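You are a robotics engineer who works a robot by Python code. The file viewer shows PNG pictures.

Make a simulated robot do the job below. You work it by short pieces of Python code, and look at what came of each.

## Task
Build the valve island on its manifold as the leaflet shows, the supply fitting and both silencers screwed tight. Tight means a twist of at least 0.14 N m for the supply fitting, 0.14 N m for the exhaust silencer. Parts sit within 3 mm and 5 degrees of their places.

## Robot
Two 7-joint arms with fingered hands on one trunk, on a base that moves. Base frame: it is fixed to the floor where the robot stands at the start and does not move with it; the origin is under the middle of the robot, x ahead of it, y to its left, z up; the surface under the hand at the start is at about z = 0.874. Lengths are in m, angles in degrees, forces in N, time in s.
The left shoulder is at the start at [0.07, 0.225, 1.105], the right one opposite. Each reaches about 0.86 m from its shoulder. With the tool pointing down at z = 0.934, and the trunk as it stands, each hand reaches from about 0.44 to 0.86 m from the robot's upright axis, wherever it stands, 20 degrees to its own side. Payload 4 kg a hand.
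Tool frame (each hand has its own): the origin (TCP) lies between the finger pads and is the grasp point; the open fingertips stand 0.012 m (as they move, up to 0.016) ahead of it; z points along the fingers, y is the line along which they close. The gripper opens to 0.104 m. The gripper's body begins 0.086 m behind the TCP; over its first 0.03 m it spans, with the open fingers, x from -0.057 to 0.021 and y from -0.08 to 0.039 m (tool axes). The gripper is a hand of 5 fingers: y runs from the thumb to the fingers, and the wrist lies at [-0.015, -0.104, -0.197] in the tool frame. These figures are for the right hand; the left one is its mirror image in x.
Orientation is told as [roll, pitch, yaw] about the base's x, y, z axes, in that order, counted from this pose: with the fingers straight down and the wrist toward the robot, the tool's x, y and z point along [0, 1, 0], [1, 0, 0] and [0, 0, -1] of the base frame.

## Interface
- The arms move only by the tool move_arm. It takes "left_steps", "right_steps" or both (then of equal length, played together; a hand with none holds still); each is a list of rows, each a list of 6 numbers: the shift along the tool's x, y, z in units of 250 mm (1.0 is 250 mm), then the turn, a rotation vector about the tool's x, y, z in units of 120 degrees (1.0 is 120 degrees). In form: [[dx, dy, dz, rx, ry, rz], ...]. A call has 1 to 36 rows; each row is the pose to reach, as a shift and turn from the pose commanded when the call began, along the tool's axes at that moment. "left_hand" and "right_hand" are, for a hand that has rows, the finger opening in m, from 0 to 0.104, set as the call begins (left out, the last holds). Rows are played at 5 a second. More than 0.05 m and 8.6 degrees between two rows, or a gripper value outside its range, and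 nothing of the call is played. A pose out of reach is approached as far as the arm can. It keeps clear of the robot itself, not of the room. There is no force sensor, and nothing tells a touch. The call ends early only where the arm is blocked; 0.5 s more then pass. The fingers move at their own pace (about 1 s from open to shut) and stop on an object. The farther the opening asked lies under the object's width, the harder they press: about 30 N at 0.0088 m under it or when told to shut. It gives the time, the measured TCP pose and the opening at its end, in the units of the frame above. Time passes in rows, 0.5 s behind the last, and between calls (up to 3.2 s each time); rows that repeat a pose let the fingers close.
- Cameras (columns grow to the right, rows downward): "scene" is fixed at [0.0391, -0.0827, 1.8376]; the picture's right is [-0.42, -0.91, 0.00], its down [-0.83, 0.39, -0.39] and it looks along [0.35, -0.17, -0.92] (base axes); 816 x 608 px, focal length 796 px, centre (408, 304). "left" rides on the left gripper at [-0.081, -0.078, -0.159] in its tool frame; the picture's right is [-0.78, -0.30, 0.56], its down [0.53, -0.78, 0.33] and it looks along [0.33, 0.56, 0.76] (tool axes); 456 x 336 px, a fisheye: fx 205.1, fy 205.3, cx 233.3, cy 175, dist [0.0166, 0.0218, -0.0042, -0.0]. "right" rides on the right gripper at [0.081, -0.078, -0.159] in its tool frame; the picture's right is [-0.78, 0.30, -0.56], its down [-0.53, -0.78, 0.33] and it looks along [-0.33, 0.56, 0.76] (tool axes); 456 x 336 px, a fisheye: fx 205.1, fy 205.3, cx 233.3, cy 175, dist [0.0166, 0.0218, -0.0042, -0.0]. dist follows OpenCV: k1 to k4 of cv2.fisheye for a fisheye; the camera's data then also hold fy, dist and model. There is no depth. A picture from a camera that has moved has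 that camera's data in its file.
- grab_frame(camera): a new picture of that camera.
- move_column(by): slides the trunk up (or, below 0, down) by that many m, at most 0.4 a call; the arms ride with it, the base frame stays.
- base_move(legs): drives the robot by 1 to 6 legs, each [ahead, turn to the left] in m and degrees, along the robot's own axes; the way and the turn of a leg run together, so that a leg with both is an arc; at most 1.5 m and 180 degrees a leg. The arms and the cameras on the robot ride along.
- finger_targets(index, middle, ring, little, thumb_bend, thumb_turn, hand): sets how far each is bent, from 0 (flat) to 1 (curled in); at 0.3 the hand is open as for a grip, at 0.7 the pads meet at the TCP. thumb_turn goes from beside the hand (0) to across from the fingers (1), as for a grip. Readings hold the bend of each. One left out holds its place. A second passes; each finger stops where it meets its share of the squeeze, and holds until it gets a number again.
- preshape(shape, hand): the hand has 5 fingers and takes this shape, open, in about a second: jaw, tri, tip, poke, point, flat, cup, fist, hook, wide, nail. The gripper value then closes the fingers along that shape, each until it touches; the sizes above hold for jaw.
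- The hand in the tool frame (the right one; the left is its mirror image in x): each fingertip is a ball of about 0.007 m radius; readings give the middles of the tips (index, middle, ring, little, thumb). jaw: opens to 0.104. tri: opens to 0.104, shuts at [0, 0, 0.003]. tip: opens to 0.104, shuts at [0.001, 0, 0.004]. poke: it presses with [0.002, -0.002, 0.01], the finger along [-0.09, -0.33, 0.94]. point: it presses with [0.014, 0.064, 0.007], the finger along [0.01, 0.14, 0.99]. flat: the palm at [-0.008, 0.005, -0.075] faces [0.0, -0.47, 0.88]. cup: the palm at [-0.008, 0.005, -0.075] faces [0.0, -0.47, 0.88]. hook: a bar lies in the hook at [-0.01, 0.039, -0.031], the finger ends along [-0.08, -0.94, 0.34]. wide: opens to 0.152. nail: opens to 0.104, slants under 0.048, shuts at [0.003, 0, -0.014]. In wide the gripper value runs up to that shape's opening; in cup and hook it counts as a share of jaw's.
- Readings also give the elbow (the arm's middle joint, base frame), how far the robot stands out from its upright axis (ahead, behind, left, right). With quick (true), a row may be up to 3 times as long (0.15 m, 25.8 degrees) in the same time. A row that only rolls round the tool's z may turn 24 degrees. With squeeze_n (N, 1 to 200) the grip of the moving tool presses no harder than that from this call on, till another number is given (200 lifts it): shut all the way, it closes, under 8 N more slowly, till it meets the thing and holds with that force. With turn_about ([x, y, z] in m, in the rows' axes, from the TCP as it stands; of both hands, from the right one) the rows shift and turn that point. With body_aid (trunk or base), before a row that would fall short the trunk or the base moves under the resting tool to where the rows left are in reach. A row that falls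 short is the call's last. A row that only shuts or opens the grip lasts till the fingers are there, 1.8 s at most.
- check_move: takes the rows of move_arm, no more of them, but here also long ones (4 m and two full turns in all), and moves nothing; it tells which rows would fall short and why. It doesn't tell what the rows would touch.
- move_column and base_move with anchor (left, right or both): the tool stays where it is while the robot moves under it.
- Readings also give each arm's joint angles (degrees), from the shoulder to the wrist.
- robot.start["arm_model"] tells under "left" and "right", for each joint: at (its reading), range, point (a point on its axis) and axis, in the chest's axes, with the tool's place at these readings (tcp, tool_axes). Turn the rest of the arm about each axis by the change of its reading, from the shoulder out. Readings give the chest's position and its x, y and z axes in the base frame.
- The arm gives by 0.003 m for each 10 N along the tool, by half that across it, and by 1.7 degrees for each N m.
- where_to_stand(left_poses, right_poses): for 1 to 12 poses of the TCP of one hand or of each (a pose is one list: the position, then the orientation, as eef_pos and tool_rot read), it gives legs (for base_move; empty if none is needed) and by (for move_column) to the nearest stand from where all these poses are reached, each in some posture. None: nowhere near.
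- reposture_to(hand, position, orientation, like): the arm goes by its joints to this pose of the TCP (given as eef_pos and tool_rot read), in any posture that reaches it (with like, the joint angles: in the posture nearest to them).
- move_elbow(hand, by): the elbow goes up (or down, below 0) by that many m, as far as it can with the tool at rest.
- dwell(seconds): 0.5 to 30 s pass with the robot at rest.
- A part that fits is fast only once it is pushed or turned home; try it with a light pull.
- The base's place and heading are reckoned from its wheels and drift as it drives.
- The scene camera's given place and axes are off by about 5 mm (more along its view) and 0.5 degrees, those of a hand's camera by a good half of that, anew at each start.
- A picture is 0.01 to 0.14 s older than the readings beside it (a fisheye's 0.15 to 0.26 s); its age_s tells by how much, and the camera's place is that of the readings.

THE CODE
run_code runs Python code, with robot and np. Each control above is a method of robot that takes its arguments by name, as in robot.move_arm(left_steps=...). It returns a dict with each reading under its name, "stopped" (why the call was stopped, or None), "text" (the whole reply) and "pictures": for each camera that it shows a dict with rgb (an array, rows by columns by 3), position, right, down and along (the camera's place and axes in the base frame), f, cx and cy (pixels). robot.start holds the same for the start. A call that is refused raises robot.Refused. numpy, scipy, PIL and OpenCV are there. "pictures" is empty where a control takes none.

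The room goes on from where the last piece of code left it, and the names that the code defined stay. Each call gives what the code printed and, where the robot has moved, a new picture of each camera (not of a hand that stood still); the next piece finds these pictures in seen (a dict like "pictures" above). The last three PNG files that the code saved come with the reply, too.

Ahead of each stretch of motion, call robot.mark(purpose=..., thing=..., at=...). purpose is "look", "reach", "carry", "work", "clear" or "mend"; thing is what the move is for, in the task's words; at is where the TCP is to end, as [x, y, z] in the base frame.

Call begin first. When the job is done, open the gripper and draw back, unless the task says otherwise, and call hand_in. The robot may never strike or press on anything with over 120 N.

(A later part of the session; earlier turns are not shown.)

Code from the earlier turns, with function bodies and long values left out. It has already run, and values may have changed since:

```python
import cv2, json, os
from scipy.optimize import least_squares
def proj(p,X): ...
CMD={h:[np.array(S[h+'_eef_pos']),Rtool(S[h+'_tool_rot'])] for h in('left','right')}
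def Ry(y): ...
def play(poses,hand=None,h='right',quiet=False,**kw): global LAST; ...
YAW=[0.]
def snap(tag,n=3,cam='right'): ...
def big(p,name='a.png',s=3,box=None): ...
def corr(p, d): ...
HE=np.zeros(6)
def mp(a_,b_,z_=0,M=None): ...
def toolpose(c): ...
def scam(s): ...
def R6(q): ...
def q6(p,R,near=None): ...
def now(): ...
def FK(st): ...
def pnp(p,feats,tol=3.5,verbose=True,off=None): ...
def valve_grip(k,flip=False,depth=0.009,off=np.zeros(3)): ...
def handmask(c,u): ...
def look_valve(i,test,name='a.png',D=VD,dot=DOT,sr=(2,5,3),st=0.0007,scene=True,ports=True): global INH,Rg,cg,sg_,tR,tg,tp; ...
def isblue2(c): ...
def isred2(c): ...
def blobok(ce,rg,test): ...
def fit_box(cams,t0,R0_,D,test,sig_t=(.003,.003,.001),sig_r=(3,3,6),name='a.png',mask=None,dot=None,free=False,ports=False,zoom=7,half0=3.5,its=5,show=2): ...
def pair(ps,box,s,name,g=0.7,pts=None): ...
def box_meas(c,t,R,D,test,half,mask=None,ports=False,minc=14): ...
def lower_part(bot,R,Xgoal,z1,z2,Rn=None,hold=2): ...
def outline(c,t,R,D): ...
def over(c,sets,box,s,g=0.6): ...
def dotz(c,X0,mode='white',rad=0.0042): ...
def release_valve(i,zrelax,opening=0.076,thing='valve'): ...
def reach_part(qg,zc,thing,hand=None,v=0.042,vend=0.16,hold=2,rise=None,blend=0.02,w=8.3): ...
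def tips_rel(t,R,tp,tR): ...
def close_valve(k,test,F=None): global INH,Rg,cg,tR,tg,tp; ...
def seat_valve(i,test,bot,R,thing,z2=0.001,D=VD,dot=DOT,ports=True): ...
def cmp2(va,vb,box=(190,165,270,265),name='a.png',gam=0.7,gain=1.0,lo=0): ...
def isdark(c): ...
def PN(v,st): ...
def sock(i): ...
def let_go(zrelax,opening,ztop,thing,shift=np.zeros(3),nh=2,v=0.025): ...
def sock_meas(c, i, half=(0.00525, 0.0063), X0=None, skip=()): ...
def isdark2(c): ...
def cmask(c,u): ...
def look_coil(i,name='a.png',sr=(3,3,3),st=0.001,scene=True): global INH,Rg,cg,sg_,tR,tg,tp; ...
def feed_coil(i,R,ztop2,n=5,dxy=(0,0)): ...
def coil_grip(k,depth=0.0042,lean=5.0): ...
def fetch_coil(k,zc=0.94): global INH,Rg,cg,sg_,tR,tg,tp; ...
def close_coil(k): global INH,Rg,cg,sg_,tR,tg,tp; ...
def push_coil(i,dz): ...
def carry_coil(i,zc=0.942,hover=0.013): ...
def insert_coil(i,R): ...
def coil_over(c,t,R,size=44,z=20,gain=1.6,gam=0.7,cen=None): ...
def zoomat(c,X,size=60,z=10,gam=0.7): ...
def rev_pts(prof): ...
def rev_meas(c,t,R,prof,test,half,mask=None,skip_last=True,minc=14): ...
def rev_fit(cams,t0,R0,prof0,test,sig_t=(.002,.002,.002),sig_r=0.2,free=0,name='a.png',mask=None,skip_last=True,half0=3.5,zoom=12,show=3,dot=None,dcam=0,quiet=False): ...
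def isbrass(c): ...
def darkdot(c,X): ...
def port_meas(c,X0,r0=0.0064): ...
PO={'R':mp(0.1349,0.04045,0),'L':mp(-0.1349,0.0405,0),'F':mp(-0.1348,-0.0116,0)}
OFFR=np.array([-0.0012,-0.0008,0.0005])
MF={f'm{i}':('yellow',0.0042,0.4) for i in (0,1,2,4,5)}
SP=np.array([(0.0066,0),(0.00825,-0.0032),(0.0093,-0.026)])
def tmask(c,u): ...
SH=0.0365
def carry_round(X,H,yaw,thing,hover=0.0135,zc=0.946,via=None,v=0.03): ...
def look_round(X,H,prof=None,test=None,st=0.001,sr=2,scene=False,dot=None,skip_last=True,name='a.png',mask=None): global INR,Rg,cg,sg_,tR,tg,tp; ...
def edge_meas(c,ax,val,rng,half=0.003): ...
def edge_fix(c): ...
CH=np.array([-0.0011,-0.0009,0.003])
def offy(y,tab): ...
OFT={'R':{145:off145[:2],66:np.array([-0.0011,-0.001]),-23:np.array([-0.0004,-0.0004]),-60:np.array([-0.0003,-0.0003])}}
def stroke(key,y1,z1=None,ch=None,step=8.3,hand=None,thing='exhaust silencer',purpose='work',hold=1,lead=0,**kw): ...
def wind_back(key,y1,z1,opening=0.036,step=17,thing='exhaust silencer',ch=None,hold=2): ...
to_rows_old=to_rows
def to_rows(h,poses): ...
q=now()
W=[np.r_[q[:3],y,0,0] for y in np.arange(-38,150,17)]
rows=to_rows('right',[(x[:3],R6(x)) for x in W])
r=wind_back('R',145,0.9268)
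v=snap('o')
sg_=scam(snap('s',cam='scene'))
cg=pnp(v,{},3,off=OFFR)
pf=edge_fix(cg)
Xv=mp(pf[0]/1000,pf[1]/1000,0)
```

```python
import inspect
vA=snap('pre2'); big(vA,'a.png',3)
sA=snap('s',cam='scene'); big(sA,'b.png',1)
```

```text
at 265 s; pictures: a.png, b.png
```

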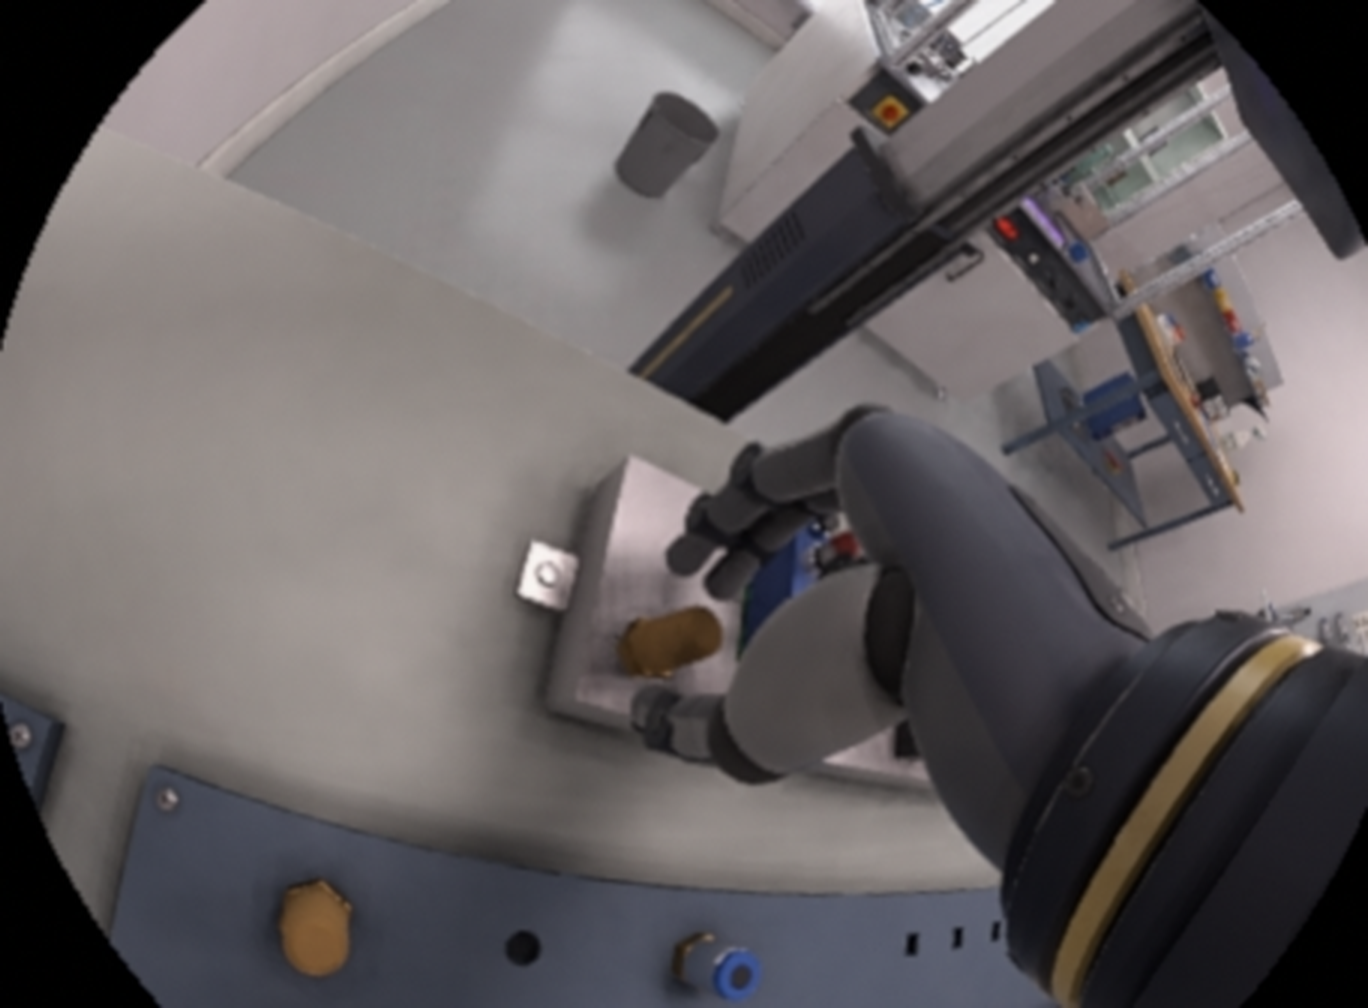

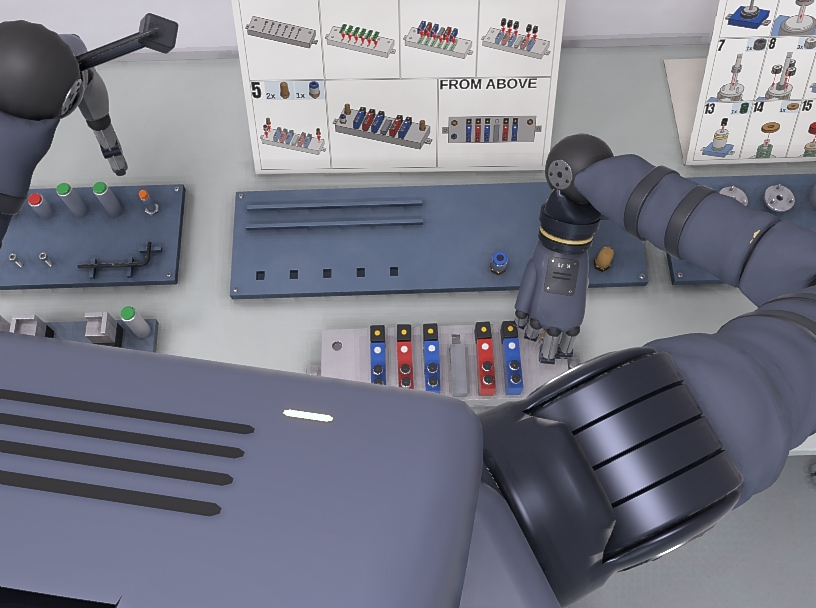

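```python
q=now(); Q=[np.r_[q[:3],y,0,0] for y in np.linspace(137,-95,30)]
print(robot.check_move(right_steps=to_rows('right',[(x[:3],R6(x)) for x in Q]))['text'])
robot.mark(purpose='work',thing='exhaust silencer',at=list(map(float,q[:3])))
r=play([tuple(CMD['right'])],hand=0.0,squeeze_n=14)
print(r['right_fingertips'], r['right_finger_gap'])
vB=snap('closed2')
r=stroke('R',-95,z1=q[2]-0.0012,hold=2)
print(r['right_fingertips'], r['right_finger_gap'], r['right_joint angles'])
vC=snap('end2'); cmp2(vB,vC,(180,175,260,245),'b.png'); big(vC,'c.png',3)
cC=pnp(vC,MF,3,off=OFFR)
tC,RC_,_=rev_fit([cC],PO['R']+[0,0,0.041],np.eye(3),SP,isbrass,sig_t=(.0003,.0003,.004),sig_r=0.5,mask=tmask)
```

```text
every row is in reach
right fingertips at the last pose, as now bent (base frame): [[0.286, -0.416, 0.923], [0.269, -0.415, 0.923], [0.255, -0.382, 0.983], [0.244, -0.379, 0.989], [0.281, -0.364, 0.924]]
t 266.0 pos [0.2789, -0.3896, 0.9265] rot [0.2, 0.1, 145.0] gap 0.0075 stopped None
  cmd [ 0.2791 -0.3906  0.9268] [  0.   0. 145.] tips [0.0091, 0.0085, 0.0039] [-0.0005, -0.0161, 0.0033] q [3.7, 63.7, -30.3, 95.7, 88.4, -92.9, -130.2]
[[0.0091, 0.0085, 0.0039], [-0.0092, 0.011, 0.0043], [-0.0244, -0.0073, -0.0554], [-0.0371, -0.0079, -0.0619], [-0.0005, -0.0161, 0.0033]] 0.0075
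t 272.6 pos [0.2807, -0.3916, 0.9263] rot [0.1, -0.2, -95.2] gap 0.0063 stopped None
  cmd [ 0.28   -0.3925  0.9256] [  0.   0. -95.] tips [0.007, 0.0071, 0.0039] [0.0005, -0.0142, 0.0029] q [-22.3, 11.1, 5.2, 122.0, -25.4, -102.0, 89.3]
[[0.007, 0.0071, 0.0039], [-0.0084, 0.0088, 0.0038], [-0.0244, -0.0032, -0.0649], [-0.0378, -0.0054, -0.0695], [0.0005, -0.0142, 0.0029]] 0.0063 [-22.3, 11.1, 5.2, 122.0, -25.4, -102.0, 89.3]
pnp n 4 rms 0.19 tool-cmd [ 0.84 -0.53  0.31]
rev m [135.02  40.58  41.86] z 0.9354 lean(a,b) [0.1 0.2] n [18] dots 0 med 0.64 sd [0.28 0.18 0.51] [0.5 0.5]
at 273 s; pictures: scene, right, b.png, c.png, a.png
```

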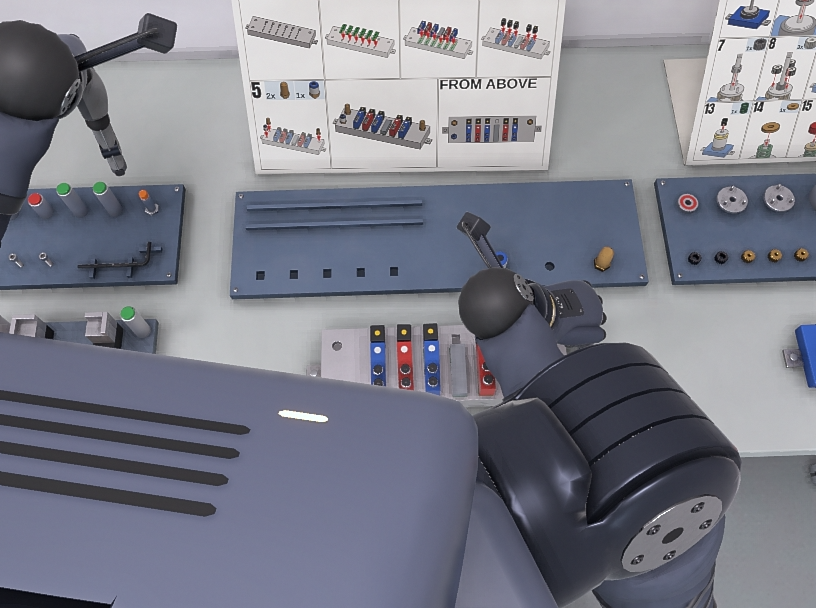

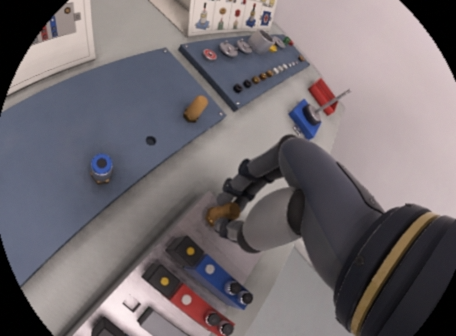

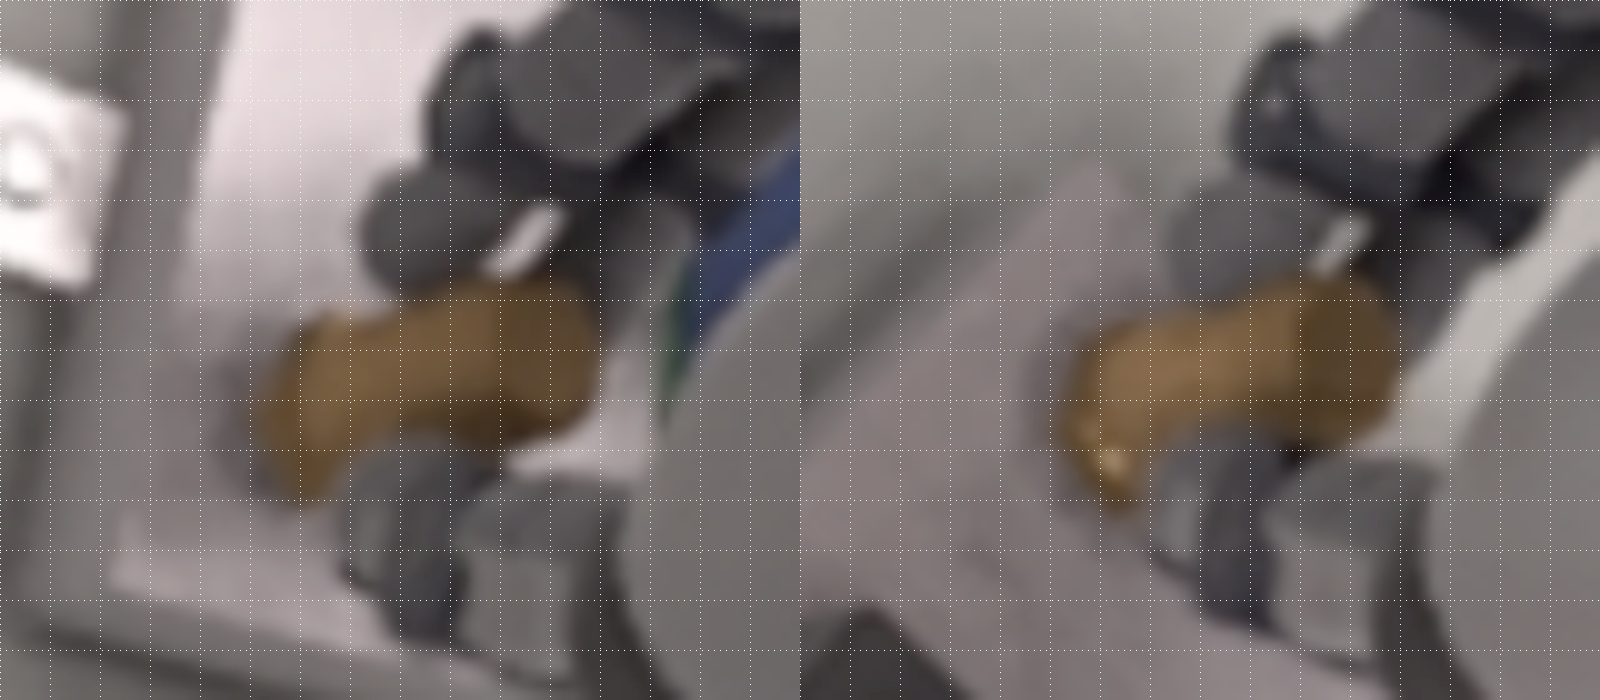

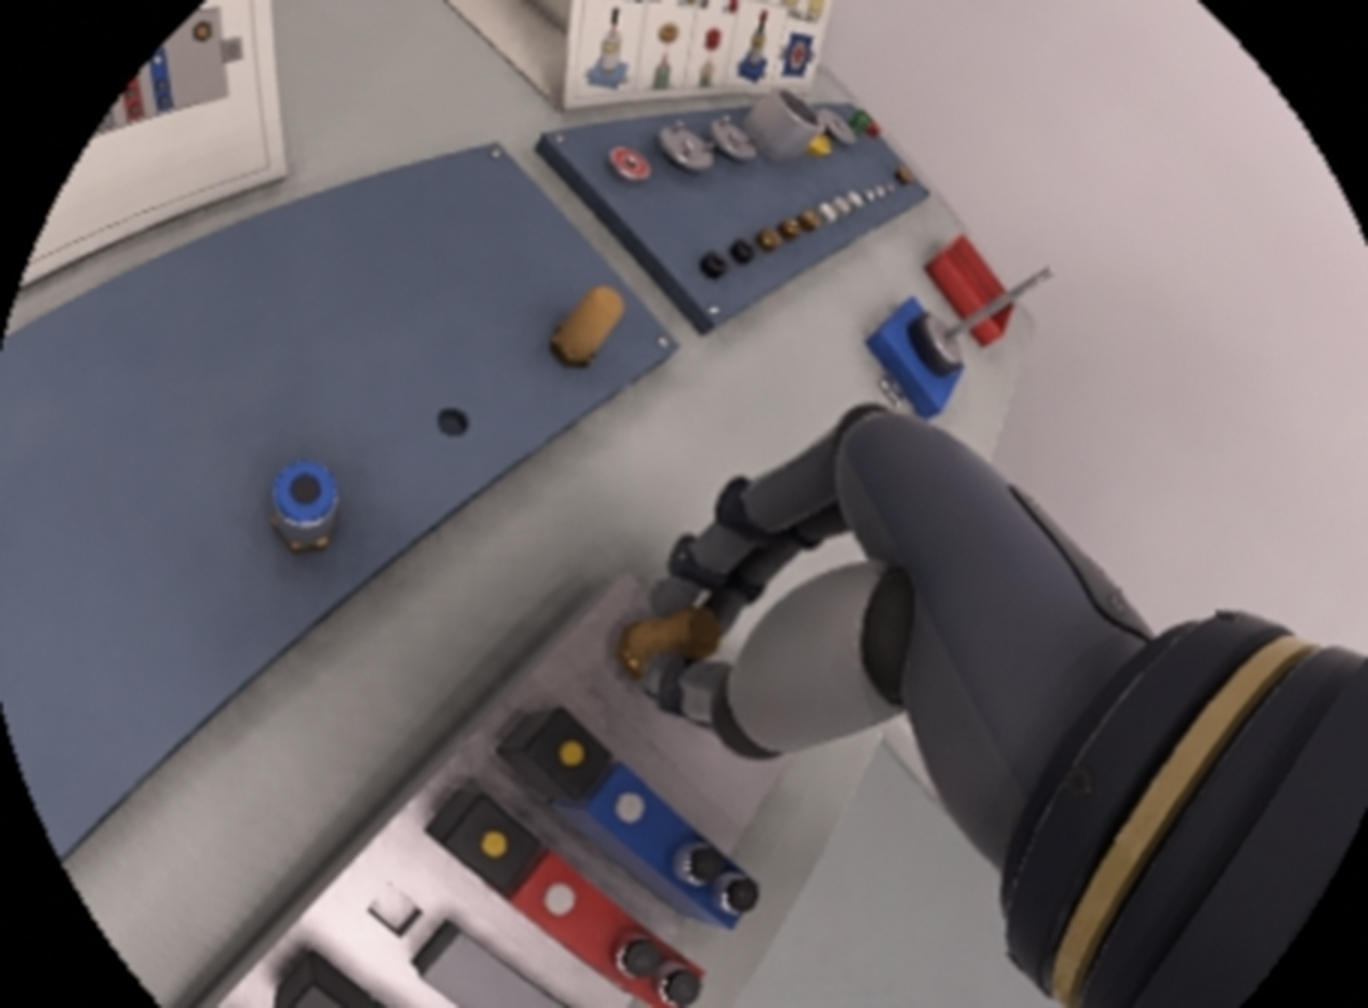

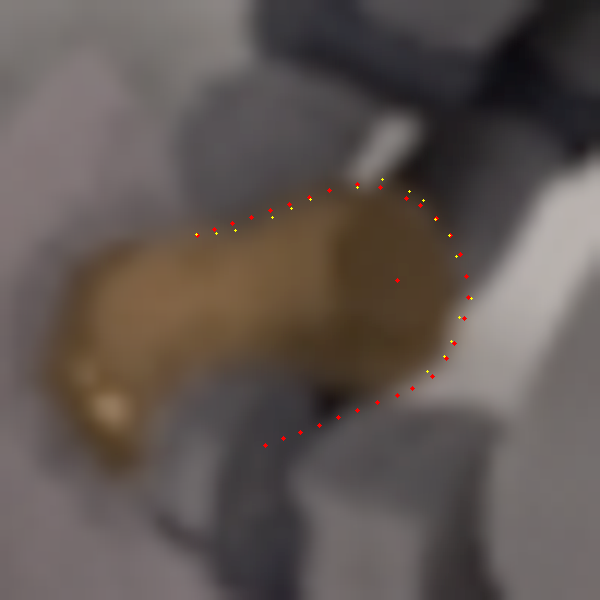

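```python
OFT['R'][-95]=np.array([0.0006,-0.0002])
z=now()[2]
r=wind_back('R',165,z,opening=0.034,step=17,hold=1)
print(r['right_joint angles'])
vD=snap('open3'); 
q=now(); Q=[np.r_[q[:3],y,0,0] for y in np.linspace(157,-95,33)]
print(robot.check_move(right_steps=to_rows('right',[(x[:3],R6(x)) for x in Q]))['text'])
cmp2(vA,vD,(180,175,260,245),'b.png')
```

```text
t 278.8 pos [0.2794, -0.3898, 0.9264] rot [-0.3, 0.0, 165.0] gap 0.0342 stopped None
  cmd [ 0.2793 -0.3911  0.9256] [  0.   0. 165.] tips [0.009, 0.024, 0.0039] [0.0007, -0.0254, 0.0026] q [9.2, 61.6, -36.1, 97.7, 80.1, -100.8, -142.1]
[9.2, 61.6, -36.1, 97.7, 80.1, -100.8, -142.1]
every row is in reach
right fingertips at the last pose, as now bent (base frame): [[0.286, -0.416, 0.922], [0.269, -0.414, 0.922], [0.255, -0.381, 0.981], [0.244, -0.38, 0.988], [0.281, -0.366, 0.923]]
at 279 s; pictures: scene, right, b.png
```

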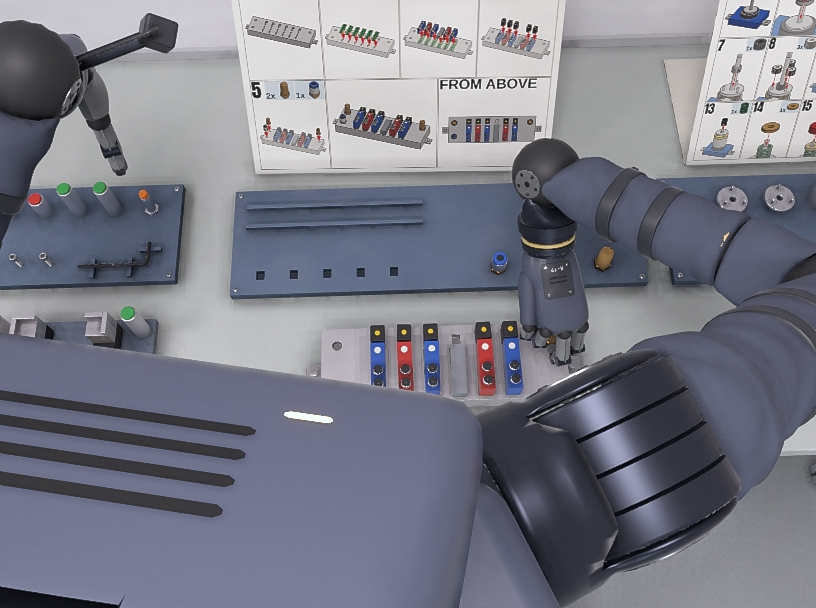

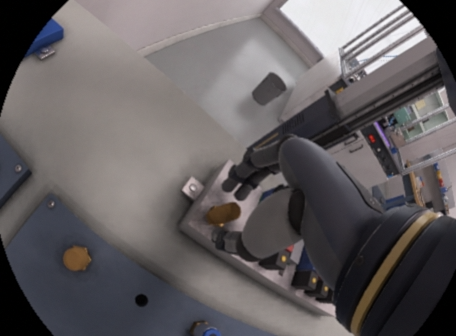

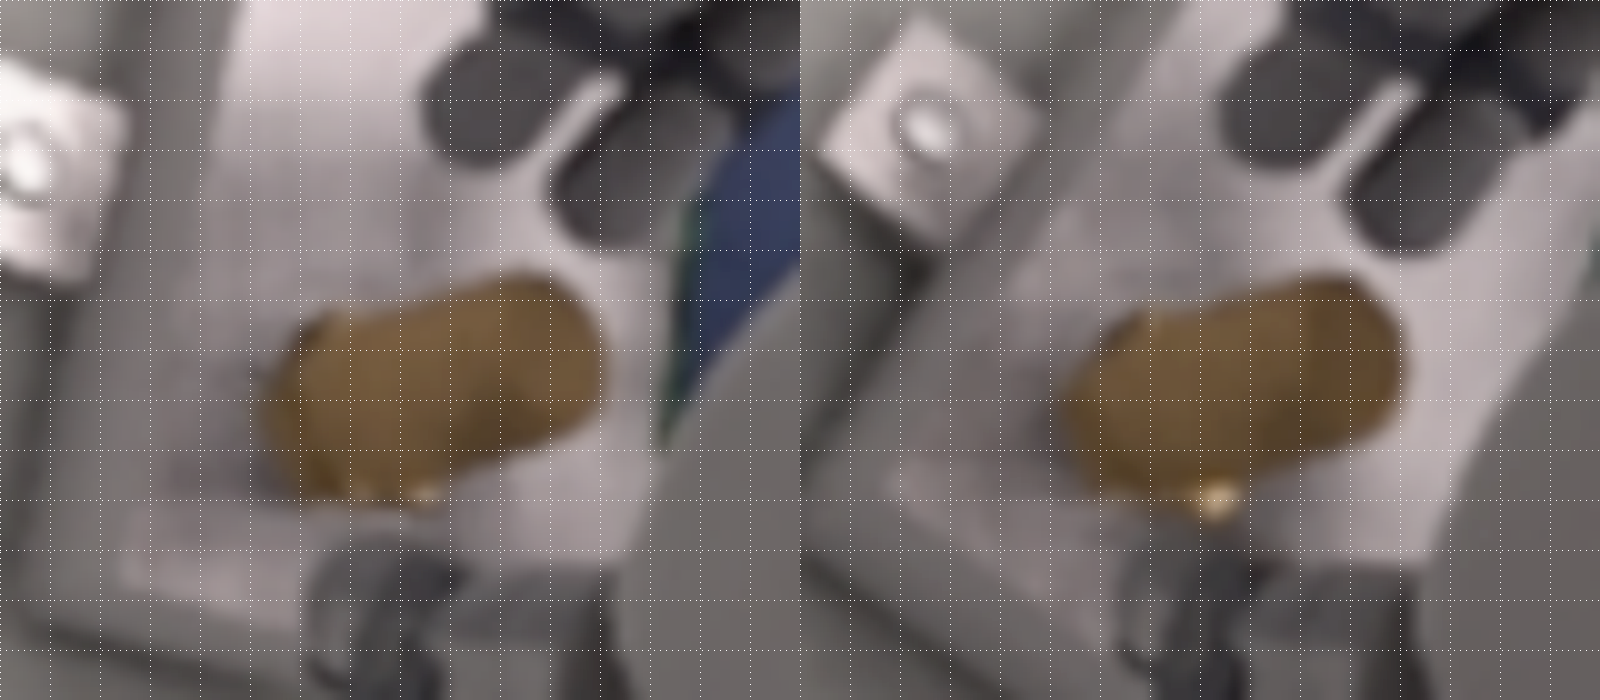

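```python
def hmeas(v,key,H0,prof=None,test=None,name='a.png',**kw):
    c=pnp(v,MF,3,off=OFFR)
    t,R,_=rev_fit([c],PO[key]+[0,0,H0],np.eye(3),SP if prof is None else prof,test or isbrass,sig_t=(.0002,.0002,.004),sig_r=0.3,mask=tmask,name=name,**kw)
    return (t[2]-PO[key][2])*1000
q=now()
r=stroke('R',-95,z1=q[2]-0.001,hold=2,lead=2,hand=0.0,squeeze_n=14,step=8.5)
print(r['right_fingertips'], r['right_finger_gap'])
vE=snap('end3'); cmp2(vC,vE,(180,175,260,245),'b.png')
print(hmeas(vC,'R',0.042,name=None),hmeas(vE,'R',0.041))
```

```text
t 286.9 pos [0.2804, -0.391, 0.9244] rot [0.3, 0.0, -95.4] gap 0.0092 stopped None
  cmd [ 0.2797 -0.3921  0.9246] [  0.   0. -95.] tips [0.0088, 0.0083, 0.004] [0.0003, -0.0143, 0.0025] q [-22.2, 10.5, 5.5, 121.9, -25.8, -101.6, 89.1]
[[0.0088, 0.0083, 0.004], [-0.0086, 0.0096, 0.0036], [-0.025, -0.0052, -0.0656], [-0.0372, -0.0057, -0.0697], [0.0003, -0.0143, 0.0025]] 0.0092
pnp n 4 rms 0.19 tool-cmd [ 0.84 -0.53  0.31]
rev m [134.95  40.5   42.11] z 0.9357 lean(a,b) [0.  0.1] n [20] dots 0 med 0.8 sd [0.19 0.14 0.42] [0.3 0.3] 
pnp n 4 rms 0.2 tool-cmd [ 1.57 -0.48  0.34]
rev m [135.03  40.67  40.5 ] z 0.9341 lean(a,b) [0. 0.] n [18] dots 0 med 0.88 sd [0.19 0.14 0.46] [0.3 0.3] 
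42.108352856259465 40.49629175707281
at 287 s; pictures: scene, right, b.png, a.png
```

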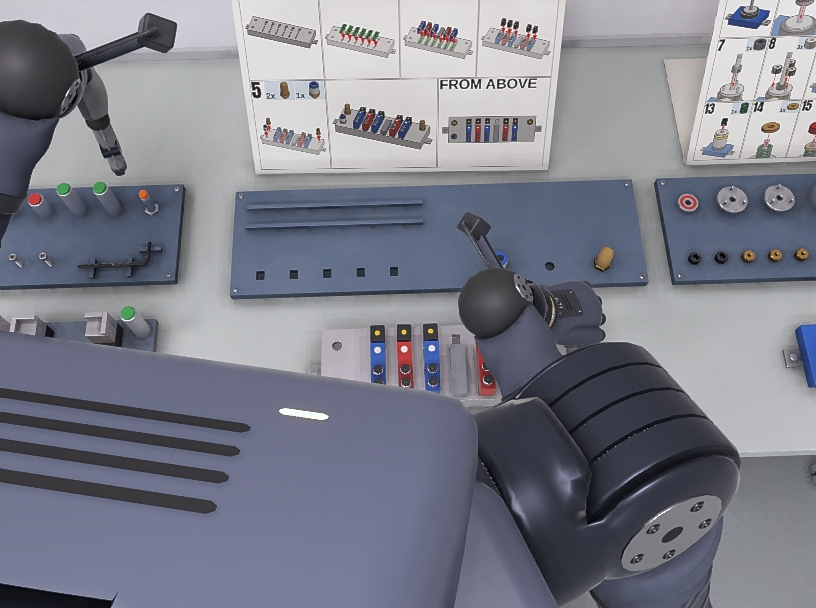

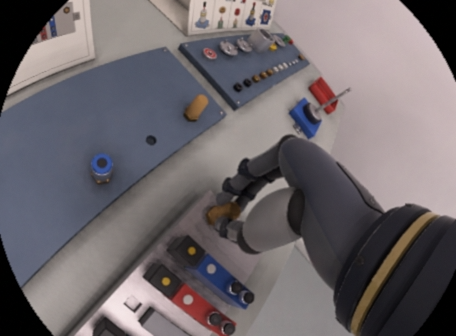

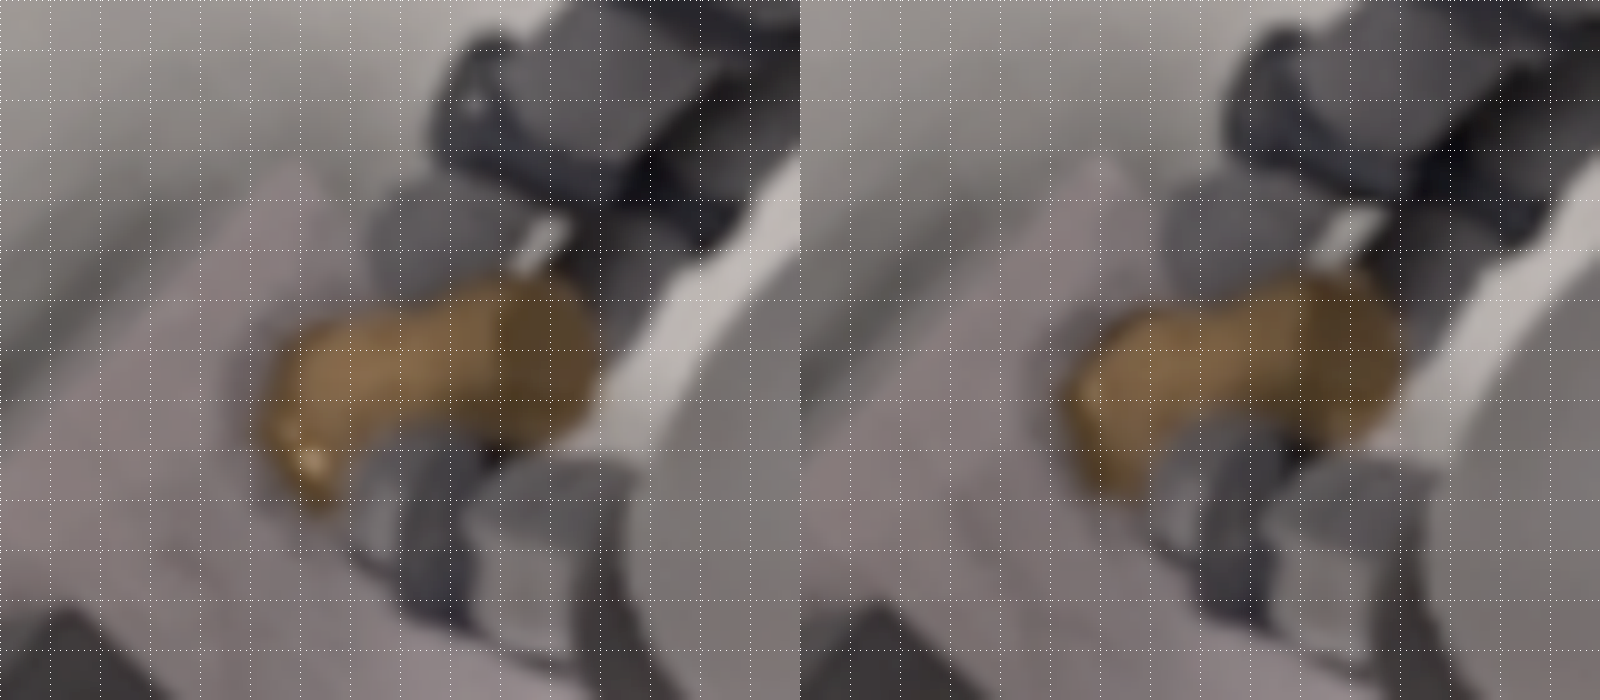

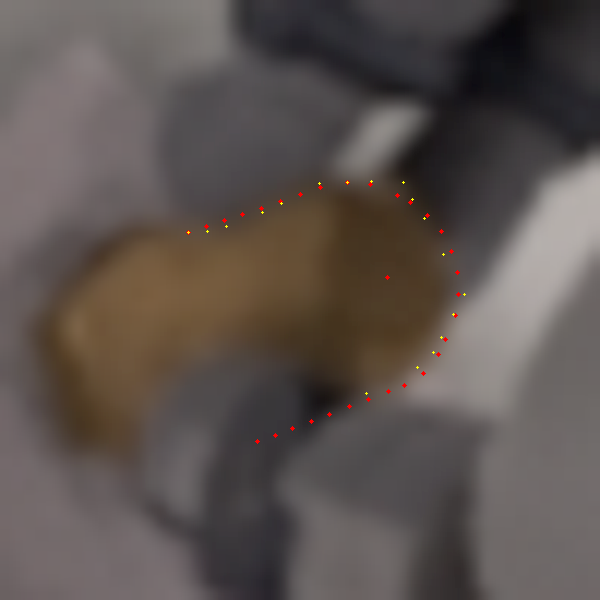

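```python
z=now()[2]
r=wind_back('R',165,z,opening=0.034,step=17,hold=1)
vF=snap('open4')
q=now()
r=stroke('R',-95,z1=q[2]-0.001,hold=2,lead=2,hand=0.0,squeeze_n=14,step=8.5)
print(r['right_fingertips'], r['right_finger_gap'])
vG=snap('end4'); cmp2(vF,vG,(180,175,260,245),'b.png')
print(hmeas(vG,'R',0.040))
```

```text
t 293.0 pos [0.2789, -0.3912, 0.9244] rot [-0.1, 0.0, 165.3] gap 0.034 stopped None
  cmd [ 0.2793 -0.3911  0.9246] [  0.   0. 165.] tips [0.0086, 0.0233, 0.0038] [0.0004, -0.0249, 0.0023] q [9.1, 61.4, -36.0, 97.4, 79.8, -100.7, -142.5]
t 301.2 pos [0.2797, -0.3913, 0.924] rot [0.2, -0.3, -95.4] gap 0.0074 stopped None
  cmd [ 0.2797 -0.3921  0.9236] [  0.   0. -95.] tips [0.0087, 0.0087, 0.0042] [0.0011, -0.0138, 0.0032] q [-22.4, 11.6, 4.6, 121.7, -25.2, -102.0, 90.3]
[[0.0087, 0.0087, 0.0042], [-0.0079, 0.0093, 0.004], [-0.0255, -0.0044, -0.0655], [-0.0368, -0.0064, -0.0693], [0.0011, -0.0138, 0.0032]] 0.0074
pnp n 4 rms 0.19 tool-cmd [ 1.34 -0.07  0.47]
rev m [135.1   40.79  40.07] z 0.9336 lean(a,b) [-0. -0.] n [21] dots 0 med 0.79 sd [0.19 0.14 0.42] [0.3 0.3] 
40.07026399131852
at 301 s; pictures: scene, b.png, a.png
```

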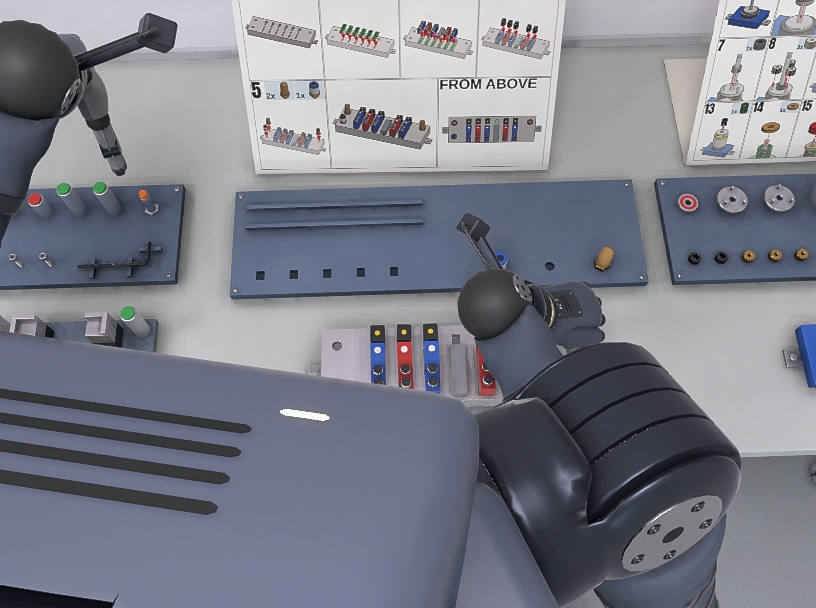

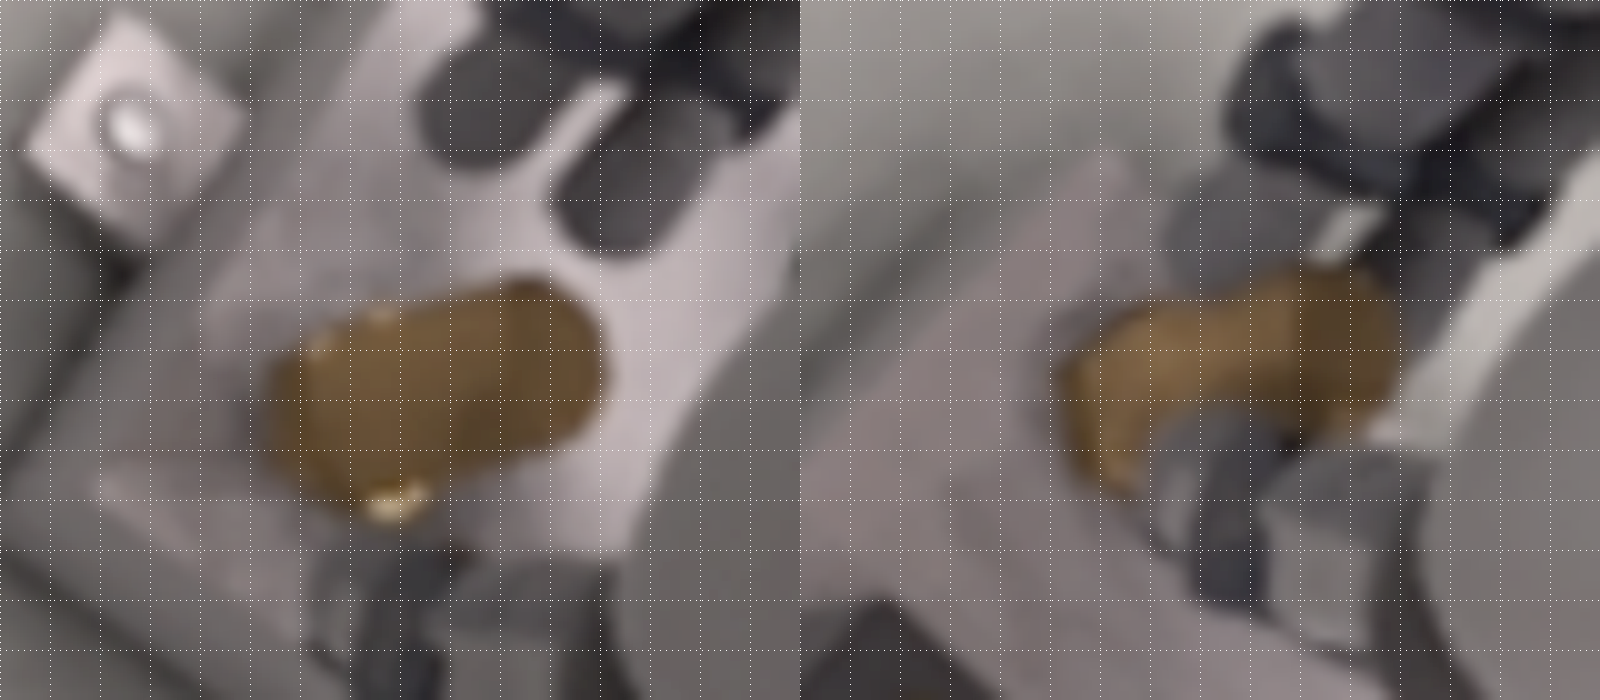

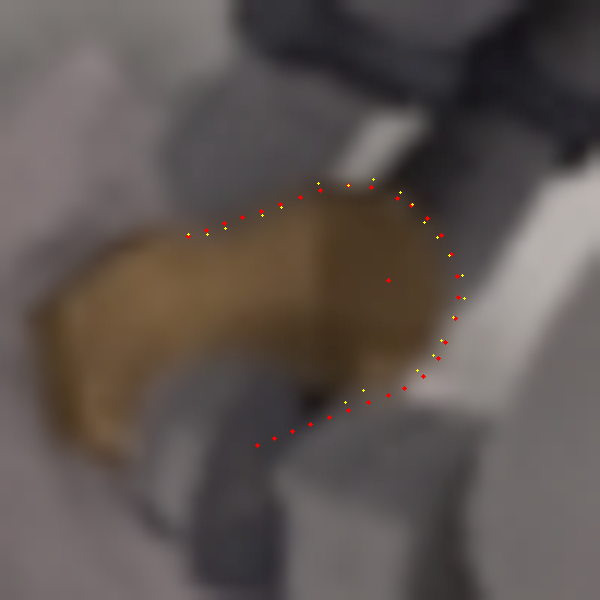

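```python
from scipy.ndimage import gaussian_filter
def brassness(im):
    im=im.astype(float); return np.clip(((im[...,0]-im[...,2])/(im.sum(2)+30)-0.035)/0.17,0,1.0)
def hexfit(v,H,key,Hp=SH,rh=0.0125,hh=0.007,prof=None,zmin=0.0,quiet=False,name=None,box=(198,198,222,232),free=False):
    # in the frame of the commanded tool; angle in degrees of base yaw mod 60
    c=corr(v,HE); pc,Rcmd=v['cmd']; B=brassness(v['rgb'])[box[1]:box[3],box[0]:box[2]]; S=8
    prof=SP if prof is None else prof
    W=np.array([[0. if tmask(c,(x+.5,y+.5)) and key is not None and v.get('closed',True) else 1. for x in range(box[0],box[2])] for y in range(box[1],box[3])])
    def ren(th,du,dv,rh,hh):
        b=PO[key]+[0,0,H-Hp]; a=np.radians(th)+np.arange(6)*np.pi/3
        P=np.vstack([b+np.c_[rh*np.cos(a),rh*np.sin(a),np.full(6,z)] for z in (0,hh)])
        a2=np.linspace(0,2*np.pi,24,endpoint=False)
        P2=np.vstack([b+np.c_[r*np.cos(a2),r*np.sin(a2),np.full(24,z)] for r,z in ((prof[-1][0],hh),(prof[1][0],Hp+prof[1][1]))])
        M=np.zeros(((box[3]-box[1])*S,(box[2]-box[0])*S),np.uint8)
        for X in (P,P2):
            u=(proj(c,X)+[du,dv]-box[:2])*S-0.5; h=cv2.convexHull(np.round(u*16).astype(np.int32)); cv2.fillConvexPoly(M,h,255,cv2.LINE_AA,4)
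        M=gaussian_filter(M/255.,0.8*S); return M.reshape(-1,S,M.shape[1]//S,S).mean((1,3))
    best=[]
    for th in range(0,60,12):
        f=lambda x:np.r_[((ren(x[0],x[1],x[2],rh+(x[4]*1e-3 if free else 0),hh+(x[5]*1e-3 if free else 0))*x[3]-B)*W).ravel(),x[4:]*0.05]
        r=least_squares(f,[th+100*0+60,0.01,0.01,0.9,0.01,0.01],diff_step=None,x_scale=[10,1,1,.1,1,1],jac=lambda x:np.stack([(f(x+np.eye(6)[k]*[3,.2,.2,.05,.2,.3][k])-f(x-np.eye(6)[k]*[3,.2,.2,.05,.2,.3][k]))/(2*[3,.2,.2,.05,.2,.3][k]) for k in range(6)],1),max_nfev=8)
        best.append((r.cost,r.x))
    best.sort(key=lambda t:t[0]); x=best[0][1]; yaw=q6(pc,Rcmd)[3]
    if not quiet: print(v['tag'],'hex base',round(x[0]%60,1),'in hand',round((x[0]-yaw)%60,1),'yaw',round(yaw),'shift',x[1:3].round(2),'amp',x[3].round(2),x[4:].round(2),'cost',[round(b[0],2) for b in best])
    return x[0]%60
for v in (vA,vD,vF): v['closed']=False
for v,H in ((vA,.0427),(vB,.0427),(vC,.0418),(vD,.0418),(vE,.0408),(vF,.0408),(vG,.040)): hexfit(v,H,'R',free=True)
```

```text
pre2 hex base 17.3 in hand 52.3 yaw -215 shift [0.43 0.68] amp 1.0 [-2.08  1.9 ] cost [np.float64(0.43), np.float64(0.43), np.float64(0.43), np.float64(0.43), np.float64(0.43)]
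closed2 hex base 14.9 in hand 49.9 yaw -215 shift [-0.22  0.91] amp 1.0 [-1.94  1.17] cost [np.float64(0.35), np.float64(0.35), np.float64(0.35), np.float64(0.35), np.float64(0.39)]
end2 hex base 30.0 in hand 5.0 yaw -95 shift [-0.5   2.13] amp 0.99 [-0.95  1.91] cost [np.float64(0.27), np.float64(0.27), np.float64(0.27), np.float64(0.27), np.float64(0.28)]
open3 hex base 28.1 in hand 43.1 yaw -195 shift [0.05 1.58] amp 0.99 [-1.77  1.64] cost [np.float64(0.97), np.float64(0.97), np.float64(0.97), np.float64(0.97), np.float64(0.98)]
end3 hex base 6.3 in hand 41.3 yaw -95 shift [0.18 0.68] amp 0.98 [-1.53  1.16] cost [np.float64(0.73), np.float64(0.73), np.float64(0.73), np.float64(0.73), np.float64(0.74)]
open4 hex base 12.7 in hand 27.7 yaw -195 shift [-0.01  2.11] amp 0.99 [-1.67  2.9 ] cost [np.float64(1.12), np.float64(1.12), np.float64(1.12), np.float64(1.12), np.float64(2.19)]
end4 hex base 58.3 in hand 33.3 yaw -95 shift [-0.32  1.31] amp 0.94 [-1.27  0.44] cost [np.float64(2.79), np.float64(2.79), np.float64(2.79), np.float64(2.8), np.float64(4.17)]
at 301 s; pictures: none, as the robot has not moved
```

```python
def cyc(key,dz,sq,y0=165,y1=-95,H=0.039,tag='',thing='exhaust silencer',opening=0.034,ch=None,step=8.5):
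    z=now()[2]
    wind_back(key,y0,z,opening=opening,step=17,hold=1,thing=thing,ch=ch)
    va=snap('open'+tag); va['closed']=False
    r=stroke(key,y1,z1=z-dz,hold=2,lead=2,hand=0.0,squeeze_n=sq,step=step,thing=thing,ch=ch)
    print(r['right_fingertips'], r['right_finger_gap'])
    vb=snap('end'+tag); cmp2(va,vb,(180,175,260,245),'b.png')
    return va,vb
vH,vI=cyc('R',0.0009,16,tag='5')
print(hmeas(vI,'R',0.039)); hexfit(vH,.040,'R',free=True); hexfit(vI,.039,'R',free=True)
```

```text
t 307.3 pos [0.2801, -0.3908, 0.9248] rot [-0.1, -0.1, 165.2] gap 0.0347 stopped None
  cmd [ 0.2793 -0.3911  0.9236] [  0.   0. 165.] tips [0.0089, 0.0241, 0.0038] [-0.0007, -0.0256, 0.0024] q [9.2, 61.2, -36.2, 97.3, 79.6, -100.8, -142.3]
t 315.5 pos [0.2832, -0.3952, 0.9239] rot [0.5, -0.4, -95.2] gap 0.002 stopped None
  cmd [ 0.2797 -0.3921  0.9227] [  0.   0. -95.] tips [0.0075, 0.0048, 0.0023] [0.0106, -0.0069, 0.0014] q [-22.3, 11.2, 5.3, 121.8, -25.4, -101.4, 89.6]
[[0.0075, 0.0048, 0.0023], [-0.009, 0.0066, 0.0042], [-0.0255, -0.0038, -0.0661], [-0.037, -0.0072, -0.0704], [0.0106, -0.0069, 0.0014]] 0.002
pnp n 4 rms 0.23 tool-cmd [ 3.74 -4.02  0.95]
rev m [134.9   40.45  39.  ] z 0.9326 lean(a,b) [0. 0.] n [1] dots 0 med 0.93 sd [0.2  0.2  1.32] [0.3 0.3] 
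38.999999999999815
open5 hex base 0.7 in hand 15.7 yaw -195 shift [0.07 2.68] amp 1.0 [-1.39  2.59] cost [np.float64(0.67), np.float64(0.67), np.float64(0.67), np.float64(0.67), np.float64(1.94)]
end5 hex base 34.0 in hand 9.0 yaw -95 shift [-0.    3.26] amp 0.5 [-1.32 -8.41] cost [np.float64(12.16), np.float64(12.22), np.float64(12.24), np.float64(12.39), np.float64(12.48)]
at 316 s; pictures: scene, right, b.png, a.png
```

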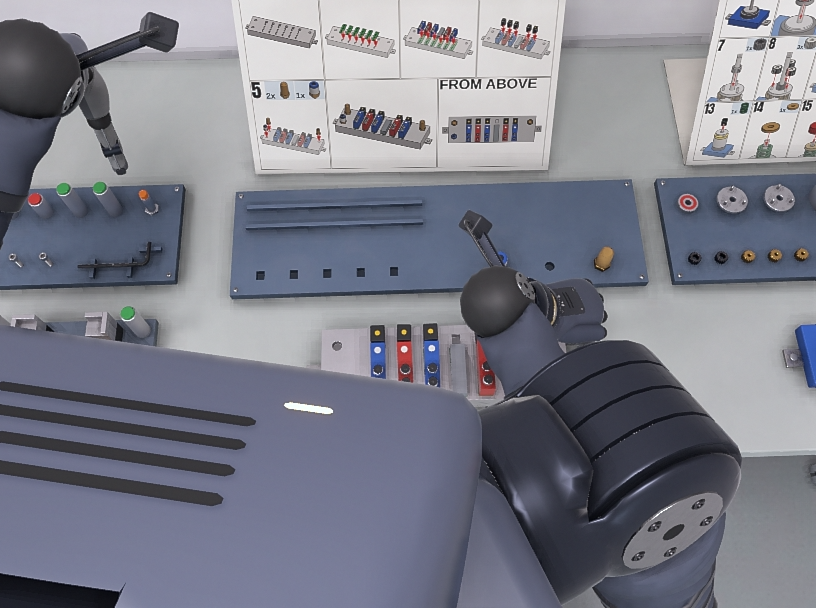

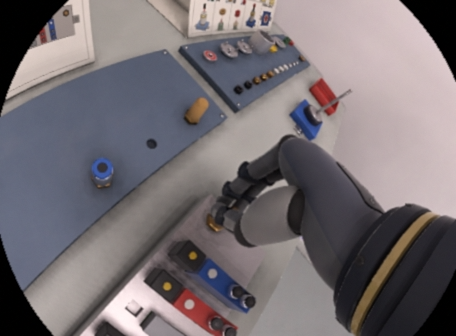

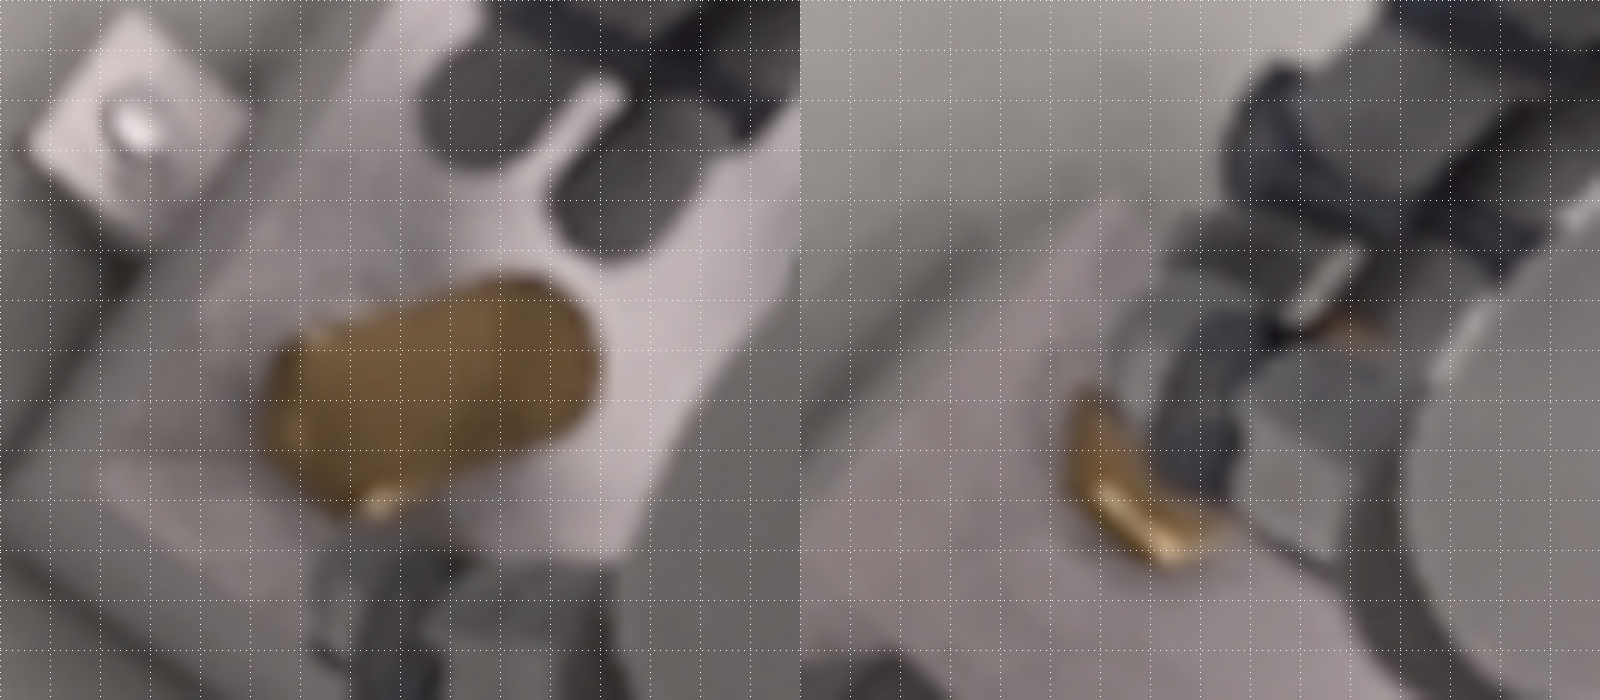

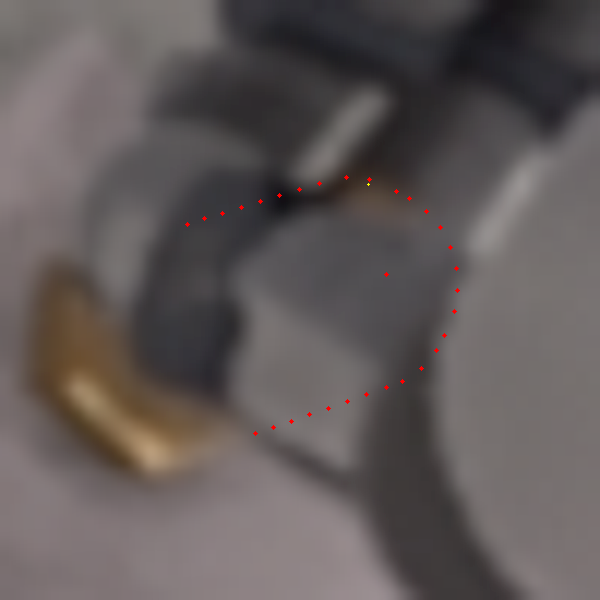

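```python
q=now()
robot.mark(purpose='clear',thing='exhaust silencer',at=list(map(float,q[:3])))
r=play([(q[:3],R6(q))]*2,hand=0.036)
print(r['right_fingertips'])
vJ=snap('open5b',n=6); vJ['closed']=False
print(hmeas(vJ,'R',0.039)); hexfit(vJ,.039,'R',free=True)
cmp2(vG,vJ,(180,175,260,245),'b.png')
```

```text
t 317.4 pos [0.2799, -0.3919, 0.9235] rot [0.0, 0.2, -94.7] gap 0.0359 stopped None
  cmd [ 0.2797 -0.3921  0.9227] [  0.   0. -95.] tips [0.0092, 0.0249, 0.0039] [0.0003, -0.0255, 0.0024] q [-22.6, 11.2, 5.3, 121.7, -25.0, -101.4, 89.3]
[[0.0092, 0.0249, 0.0039], [-0.0093, 0.0246, 0.004], [-0.025, -0.0077, -0.0556], [-0.0369, -0.0081, -0.0624], [0.0003, -0.0255, 0.0024]]
pnp n 4 rms 0.2 tool-cmd [-0.09 -1.23  0.26]
rev m [135.17  41.05  37.62] z 0.9312 lean(a,b) [-0.1 -0.2] n [24] dots 0 med 0.33 sd [0.18 0.12 0.39] [0.3 0.3] 
37.62195679556546
open5b hex base 41.8 in hand 16.8 yaw -95 shift [-0.41  1.54] amp 1.0 [-1.49  4.1 ] cost [np.float64(0.43), np.float64(0.43), np.float64(0.43), np.float64(0.43), np.float64(0.47)]
at 317 s; pictures: scene, right, a.png, b.png
```

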